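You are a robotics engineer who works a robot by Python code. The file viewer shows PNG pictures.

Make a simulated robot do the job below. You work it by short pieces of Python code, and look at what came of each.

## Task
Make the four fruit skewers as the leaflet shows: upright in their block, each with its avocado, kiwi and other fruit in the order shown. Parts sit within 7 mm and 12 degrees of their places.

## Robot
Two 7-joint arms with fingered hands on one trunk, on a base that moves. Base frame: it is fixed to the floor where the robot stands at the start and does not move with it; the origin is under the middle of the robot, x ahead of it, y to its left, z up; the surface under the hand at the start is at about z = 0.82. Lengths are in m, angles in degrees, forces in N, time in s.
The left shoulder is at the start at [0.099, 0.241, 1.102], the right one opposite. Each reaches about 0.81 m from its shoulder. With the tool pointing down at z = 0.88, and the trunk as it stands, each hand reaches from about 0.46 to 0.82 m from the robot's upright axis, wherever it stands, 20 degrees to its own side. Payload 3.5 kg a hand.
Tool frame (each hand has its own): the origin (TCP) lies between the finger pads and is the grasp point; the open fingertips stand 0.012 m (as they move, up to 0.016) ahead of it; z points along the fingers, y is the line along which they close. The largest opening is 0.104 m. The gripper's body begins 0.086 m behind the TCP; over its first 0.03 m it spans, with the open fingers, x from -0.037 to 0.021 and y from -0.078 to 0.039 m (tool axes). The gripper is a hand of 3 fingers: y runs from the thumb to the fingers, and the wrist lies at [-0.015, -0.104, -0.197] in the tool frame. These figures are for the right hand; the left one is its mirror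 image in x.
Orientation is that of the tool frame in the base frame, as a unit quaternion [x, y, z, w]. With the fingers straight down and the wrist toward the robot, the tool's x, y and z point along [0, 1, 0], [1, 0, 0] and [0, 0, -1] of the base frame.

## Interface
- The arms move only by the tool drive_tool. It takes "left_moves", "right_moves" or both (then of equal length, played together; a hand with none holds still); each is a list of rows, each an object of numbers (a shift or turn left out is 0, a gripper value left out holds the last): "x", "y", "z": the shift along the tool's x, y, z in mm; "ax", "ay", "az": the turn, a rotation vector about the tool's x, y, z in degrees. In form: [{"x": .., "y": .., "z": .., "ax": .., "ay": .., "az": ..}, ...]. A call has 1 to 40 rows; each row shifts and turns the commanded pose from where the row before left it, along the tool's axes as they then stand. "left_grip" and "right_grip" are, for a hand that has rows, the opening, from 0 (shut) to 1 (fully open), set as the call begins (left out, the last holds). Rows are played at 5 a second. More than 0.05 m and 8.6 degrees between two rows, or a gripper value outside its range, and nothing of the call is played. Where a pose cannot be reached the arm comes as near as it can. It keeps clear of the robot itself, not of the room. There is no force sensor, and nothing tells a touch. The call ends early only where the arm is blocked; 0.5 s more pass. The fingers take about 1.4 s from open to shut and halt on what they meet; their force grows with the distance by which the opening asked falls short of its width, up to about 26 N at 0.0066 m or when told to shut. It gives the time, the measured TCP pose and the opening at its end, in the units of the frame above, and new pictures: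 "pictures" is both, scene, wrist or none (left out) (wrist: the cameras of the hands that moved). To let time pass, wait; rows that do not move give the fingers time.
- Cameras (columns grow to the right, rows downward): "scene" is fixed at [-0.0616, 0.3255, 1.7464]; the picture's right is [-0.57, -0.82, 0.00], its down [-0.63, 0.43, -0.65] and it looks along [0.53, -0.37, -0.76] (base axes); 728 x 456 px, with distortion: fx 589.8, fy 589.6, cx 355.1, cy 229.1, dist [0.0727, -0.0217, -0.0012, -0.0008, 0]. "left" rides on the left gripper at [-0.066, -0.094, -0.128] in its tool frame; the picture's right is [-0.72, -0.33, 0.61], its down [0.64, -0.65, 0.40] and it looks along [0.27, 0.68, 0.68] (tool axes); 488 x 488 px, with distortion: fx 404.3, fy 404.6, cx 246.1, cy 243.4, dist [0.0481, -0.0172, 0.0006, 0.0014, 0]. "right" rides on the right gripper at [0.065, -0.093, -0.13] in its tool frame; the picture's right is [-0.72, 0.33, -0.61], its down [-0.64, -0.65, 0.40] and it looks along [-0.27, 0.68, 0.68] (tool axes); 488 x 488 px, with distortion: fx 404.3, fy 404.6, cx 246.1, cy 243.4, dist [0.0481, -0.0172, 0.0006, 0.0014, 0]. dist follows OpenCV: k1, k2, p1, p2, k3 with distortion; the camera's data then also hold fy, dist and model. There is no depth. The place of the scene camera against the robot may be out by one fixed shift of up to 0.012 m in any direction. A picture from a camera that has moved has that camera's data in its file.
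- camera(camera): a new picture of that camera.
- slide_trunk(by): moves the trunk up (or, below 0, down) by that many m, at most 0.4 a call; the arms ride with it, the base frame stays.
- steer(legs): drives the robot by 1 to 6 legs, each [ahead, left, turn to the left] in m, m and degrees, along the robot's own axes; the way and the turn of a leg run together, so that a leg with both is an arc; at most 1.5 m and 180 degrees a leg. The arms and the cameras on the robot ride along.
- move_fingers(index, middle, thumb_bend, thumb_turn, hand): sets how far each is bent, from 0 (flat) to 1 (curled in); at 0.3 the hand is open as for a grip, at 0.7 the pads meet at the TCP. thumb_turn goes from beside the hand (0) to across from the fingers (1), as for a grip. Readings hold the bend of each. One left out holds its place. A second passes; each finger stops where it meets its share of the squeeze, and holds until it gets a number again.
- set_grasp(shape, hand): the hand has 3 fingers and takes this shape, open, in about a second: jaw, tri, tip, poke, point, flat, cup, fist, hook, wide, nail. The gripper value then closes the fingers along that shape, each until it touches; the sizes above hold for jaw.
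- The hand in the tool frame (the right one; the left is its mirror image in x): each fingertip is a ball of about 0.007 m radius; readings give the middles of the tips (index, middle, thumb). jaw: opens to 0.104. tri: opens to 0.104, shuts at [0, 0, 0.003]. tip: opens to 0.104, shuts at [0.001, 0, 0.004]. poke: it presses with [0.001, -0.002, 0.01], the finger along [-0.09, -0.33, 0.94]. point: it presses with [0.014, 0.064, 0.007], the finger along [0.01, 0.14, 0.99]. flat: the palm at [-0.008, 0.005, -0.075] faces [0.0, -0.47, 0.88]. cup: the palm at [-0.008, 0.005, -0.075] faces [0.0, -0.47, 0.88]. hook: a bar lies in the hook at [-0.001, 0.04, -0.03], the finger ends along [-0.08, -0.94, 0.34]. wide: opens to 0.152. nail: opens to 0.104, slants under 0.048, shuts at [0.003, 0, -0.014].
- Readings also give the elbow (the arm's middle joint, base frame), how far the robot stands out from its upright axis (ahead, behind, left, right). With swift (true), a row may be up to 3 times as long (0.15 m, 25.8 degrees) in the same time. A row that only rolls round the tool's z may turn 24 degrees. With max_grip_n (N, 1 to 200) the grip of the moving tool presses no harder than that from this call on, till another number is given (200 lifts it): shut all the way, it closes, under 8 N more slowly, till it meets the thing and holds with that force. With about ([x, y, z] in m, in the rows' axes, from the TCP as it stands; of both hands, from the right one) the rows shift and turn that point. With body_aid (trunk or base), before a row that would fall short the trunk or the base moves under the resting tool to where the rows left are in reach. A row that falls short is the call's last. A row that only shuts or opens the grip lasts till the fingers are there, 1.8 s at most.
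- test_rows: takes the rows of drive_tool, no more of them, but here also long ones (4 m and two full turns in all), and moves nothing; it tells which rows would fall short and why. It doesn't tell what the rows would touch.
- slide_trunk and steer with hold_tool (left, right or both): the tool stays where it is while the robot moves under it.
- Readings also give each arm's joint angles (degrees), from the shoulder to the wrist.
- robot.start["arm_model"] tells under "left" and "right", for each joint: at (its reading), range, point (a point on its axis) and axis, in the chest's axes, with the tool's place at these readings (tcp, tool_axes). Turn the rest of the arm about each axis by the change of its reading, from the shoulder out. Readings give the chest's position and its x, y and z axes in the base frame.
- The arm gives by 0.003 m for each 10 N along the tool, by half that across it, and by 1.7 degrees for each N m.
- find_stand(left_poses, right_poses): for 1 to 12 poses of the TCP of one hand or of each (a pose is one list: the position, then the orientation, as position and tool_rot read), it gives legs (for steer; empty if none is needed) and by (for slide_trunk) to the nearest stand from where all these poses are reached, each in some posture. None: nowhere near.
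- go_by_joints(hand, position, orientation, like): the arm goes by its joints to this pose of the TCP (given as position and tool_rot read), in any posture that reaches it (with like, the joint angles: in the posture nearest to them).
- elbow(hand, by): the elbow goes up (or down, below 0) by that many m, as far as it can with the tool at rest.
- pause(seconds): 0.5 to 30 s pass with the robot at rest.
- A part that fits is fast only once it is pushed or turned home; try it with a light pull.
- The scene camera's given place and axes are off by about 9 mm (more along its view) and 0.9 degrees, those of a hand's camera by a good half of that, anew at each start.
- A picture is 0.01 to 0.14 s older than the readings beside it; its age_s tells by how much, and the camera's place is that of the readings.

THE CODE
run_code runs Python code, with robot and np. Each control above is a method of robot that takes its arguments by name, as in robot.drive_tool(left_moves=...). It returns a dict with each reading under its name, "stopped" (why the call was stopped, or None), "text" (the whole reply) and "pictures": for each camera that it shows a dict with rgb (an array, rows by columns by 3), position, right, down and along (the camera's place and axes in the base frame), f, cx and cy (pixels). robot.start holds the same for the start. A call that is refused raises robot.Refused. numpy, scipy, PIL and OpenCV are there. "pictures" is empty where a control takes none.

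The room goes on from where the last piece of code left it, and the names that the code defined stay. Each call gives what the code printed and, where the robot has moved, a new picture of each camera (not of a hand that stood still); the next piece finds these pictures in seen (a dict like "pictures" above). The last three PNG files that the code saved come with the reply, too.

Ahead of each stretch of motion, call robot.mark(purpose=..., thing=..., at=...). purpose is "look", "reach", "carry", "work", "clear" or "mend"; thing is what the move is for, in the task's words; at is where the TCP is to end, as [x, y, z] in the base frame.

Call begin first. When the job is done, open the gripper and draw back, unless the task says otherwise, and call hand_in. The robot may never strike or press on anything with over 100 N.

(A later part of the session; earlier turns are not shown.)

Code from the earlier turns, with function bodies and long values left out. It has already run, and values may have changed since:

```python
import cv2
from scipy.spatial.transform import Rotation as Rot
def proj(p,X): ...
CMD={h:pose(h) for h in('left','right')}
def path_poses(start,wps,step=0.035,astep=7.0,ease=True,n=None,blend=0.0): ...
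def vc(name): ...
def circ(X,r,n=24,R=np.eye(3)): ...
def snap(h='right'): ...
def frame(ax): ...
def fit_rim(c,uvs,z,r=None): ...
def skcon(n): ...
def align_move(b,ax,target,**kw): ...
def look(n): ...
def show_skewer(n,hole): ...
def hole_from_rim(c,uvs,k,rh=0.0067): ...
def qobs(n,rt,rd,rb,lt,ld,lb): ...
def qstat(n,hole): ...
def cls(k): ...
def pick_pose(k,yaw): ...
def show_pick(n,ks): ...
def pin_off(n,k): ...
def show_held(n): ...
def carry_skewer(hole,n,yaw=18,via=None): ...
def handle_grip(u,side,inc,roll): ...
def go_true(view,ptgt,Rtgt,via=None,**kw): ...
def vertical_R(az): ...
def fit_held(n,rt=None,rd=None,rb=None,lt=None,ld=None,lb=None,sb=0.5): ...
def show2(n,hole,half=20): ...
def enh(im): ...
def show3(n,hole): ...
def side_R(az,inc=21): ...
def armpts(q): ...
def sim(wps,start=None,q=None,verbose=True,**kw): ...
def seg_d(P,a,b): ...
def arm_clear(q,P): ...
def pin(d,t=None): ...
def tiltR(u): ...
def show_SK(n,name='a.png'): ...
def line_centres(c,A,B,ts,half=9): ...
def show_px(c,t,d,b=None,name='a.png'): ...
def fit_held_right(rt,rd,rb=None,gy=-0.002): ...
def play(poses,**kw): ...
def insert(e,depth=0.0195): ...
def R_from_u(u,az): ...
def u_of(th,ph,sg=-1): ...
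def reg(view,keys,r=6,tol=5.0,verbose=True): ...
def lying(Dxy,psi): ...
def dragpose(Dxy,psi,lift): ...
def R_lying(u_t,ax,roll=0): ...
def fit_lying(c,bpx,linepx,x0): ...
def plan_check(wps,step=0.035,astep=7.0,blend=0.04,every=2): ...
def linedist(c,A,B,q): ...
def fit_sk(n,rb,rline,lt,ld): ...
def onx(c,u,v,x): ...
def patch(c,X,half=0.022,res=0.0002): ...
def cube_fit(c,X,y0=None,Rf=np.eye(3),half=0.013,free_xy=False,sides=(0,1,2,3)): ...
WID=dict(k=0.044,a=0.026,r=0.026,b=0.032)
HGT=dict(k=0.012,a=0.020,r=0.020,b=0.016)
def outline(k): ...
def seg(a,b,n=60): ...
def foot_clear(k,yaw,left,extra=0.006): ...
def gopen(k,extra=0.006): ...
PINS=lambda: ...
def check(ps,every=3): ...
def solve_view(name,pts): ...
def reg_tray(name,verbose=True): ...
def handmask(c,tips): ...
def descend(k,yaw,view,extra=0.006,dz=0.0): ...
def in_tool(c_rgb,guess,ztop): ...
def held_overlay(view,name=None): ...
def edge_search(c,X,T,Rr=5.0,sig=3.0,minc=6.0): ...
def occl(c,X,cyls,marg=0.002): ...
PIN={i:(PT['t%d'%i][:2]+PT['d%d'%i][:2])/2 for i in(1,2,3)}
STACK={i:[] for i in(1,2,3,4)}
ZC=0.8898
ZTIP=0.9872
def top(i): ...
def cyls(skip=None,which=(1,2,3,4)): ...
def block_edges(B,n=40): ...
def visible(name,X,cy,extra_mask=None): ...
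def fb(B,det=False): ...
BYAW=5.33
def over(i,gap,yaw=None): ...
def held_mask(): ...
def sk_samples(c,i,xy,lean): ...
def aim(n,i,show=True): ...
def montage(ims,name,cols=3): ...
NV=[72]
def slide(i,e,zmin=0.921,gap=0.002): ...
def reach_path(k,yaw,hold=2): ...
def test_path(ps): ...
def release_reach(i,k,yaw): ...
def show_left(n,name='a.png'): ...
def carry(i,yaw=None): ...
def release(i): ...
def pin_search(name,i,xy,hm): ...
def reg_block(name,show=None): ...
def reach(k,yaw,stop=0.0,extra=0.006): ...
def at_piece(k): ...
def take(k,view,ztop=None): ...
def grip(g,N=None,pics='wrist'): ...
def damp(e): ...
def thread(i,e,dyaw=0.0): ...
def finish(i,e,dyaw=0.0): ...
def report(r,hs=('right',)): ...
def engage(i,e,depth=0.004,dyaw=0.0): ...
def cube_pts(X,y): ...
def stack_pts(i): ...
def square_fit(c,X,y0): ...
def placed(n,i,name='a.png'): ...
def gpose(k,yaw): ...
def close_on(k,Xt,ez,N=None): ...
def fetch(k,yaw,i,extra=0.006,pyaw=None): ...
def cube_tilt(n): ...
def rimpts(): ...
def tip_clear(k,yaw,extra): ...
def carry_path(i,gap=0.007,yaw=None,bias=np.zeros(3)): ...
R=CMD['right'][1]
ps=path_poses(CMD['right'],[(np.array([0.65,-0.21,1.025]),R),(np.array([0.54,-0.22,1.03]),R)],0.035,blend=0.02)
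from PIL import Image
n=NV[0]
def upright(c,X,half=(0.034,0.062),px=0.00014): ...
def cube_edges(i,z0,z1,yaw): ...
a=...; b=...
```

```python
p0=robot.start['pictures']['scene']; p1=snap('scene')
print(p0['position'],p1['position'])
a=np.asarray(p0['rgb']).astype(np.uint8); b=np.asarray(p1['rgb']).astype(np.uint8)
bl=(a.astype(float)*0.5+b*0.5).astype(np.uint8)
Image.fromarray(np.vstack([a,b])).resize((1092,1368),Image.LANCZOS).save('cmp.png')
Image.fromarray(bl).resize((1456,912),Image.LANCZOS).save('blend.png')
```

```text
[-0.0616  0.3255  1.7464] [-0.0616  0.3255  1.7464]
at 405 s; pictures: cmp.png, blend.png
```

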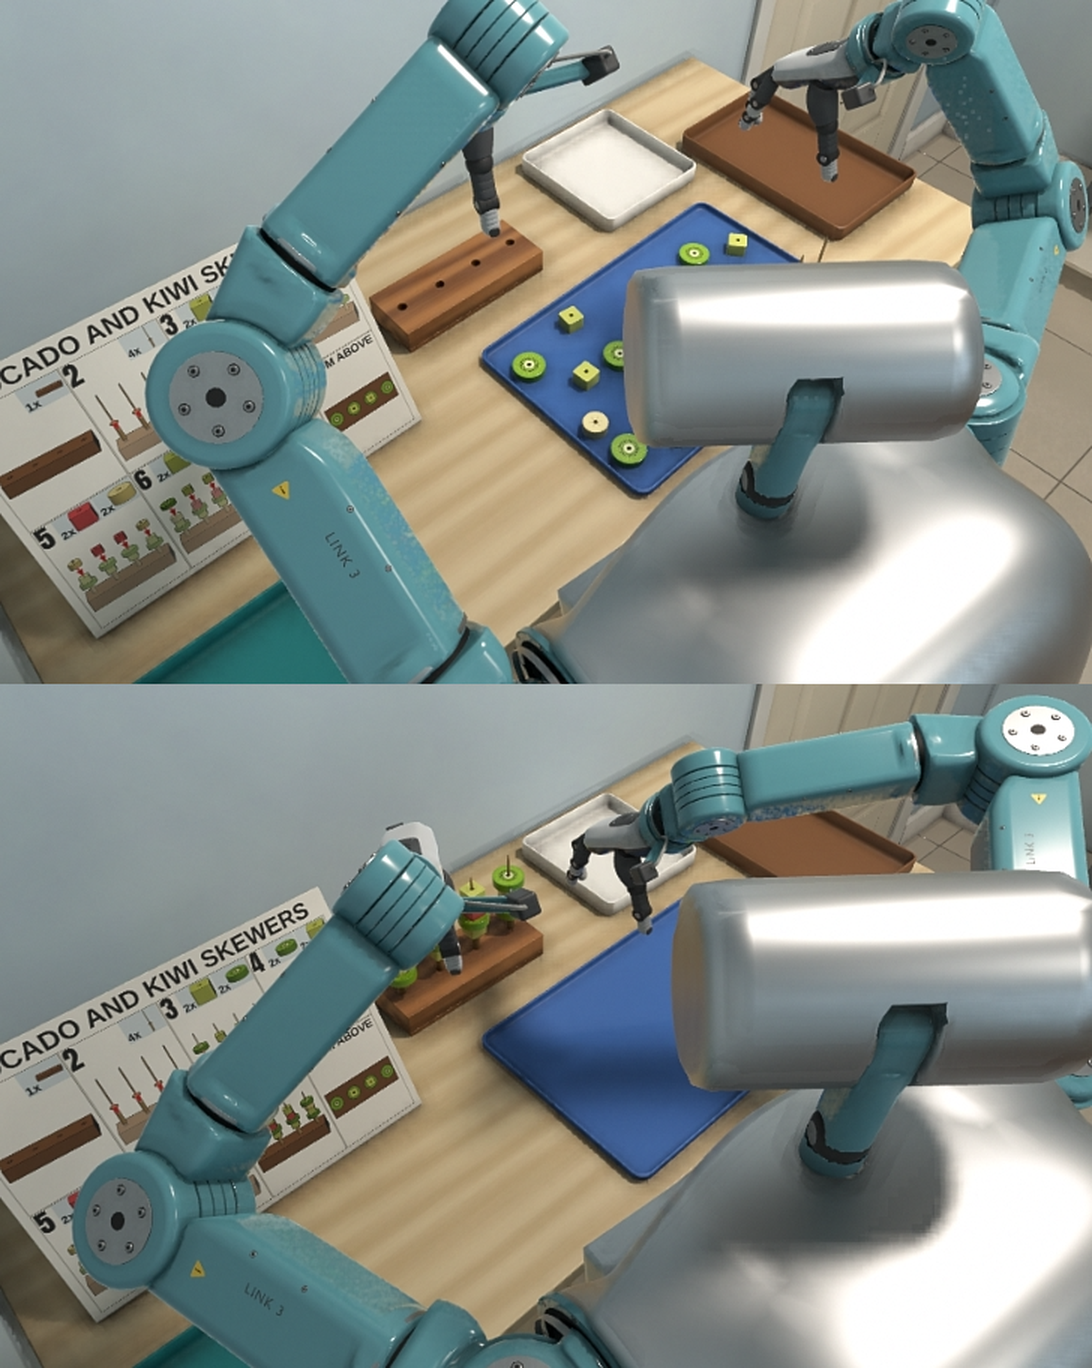

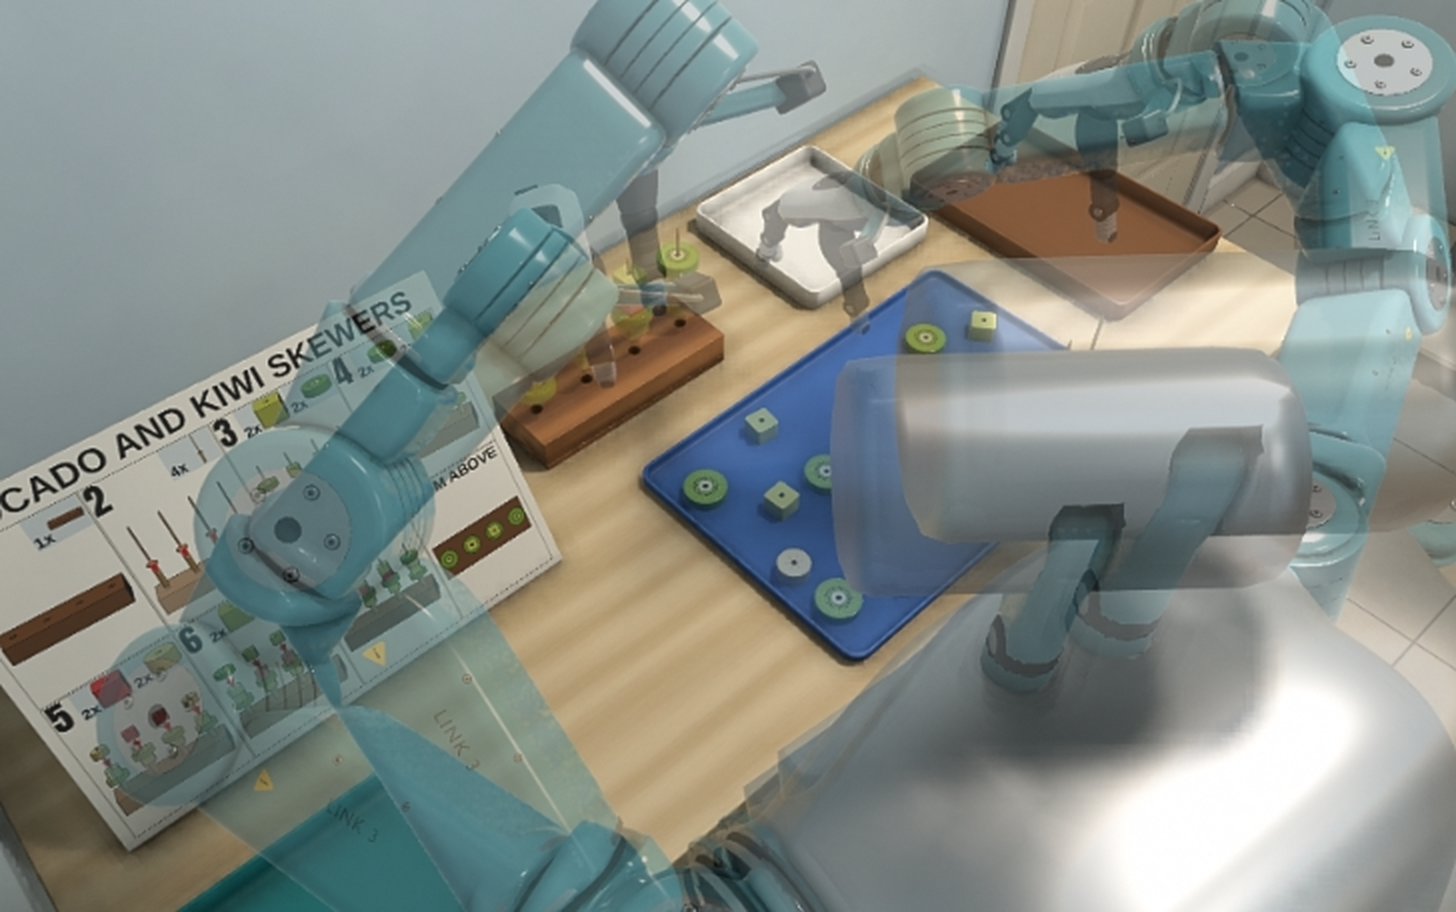

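Request:
hand_in()

```text
Handed in.
```

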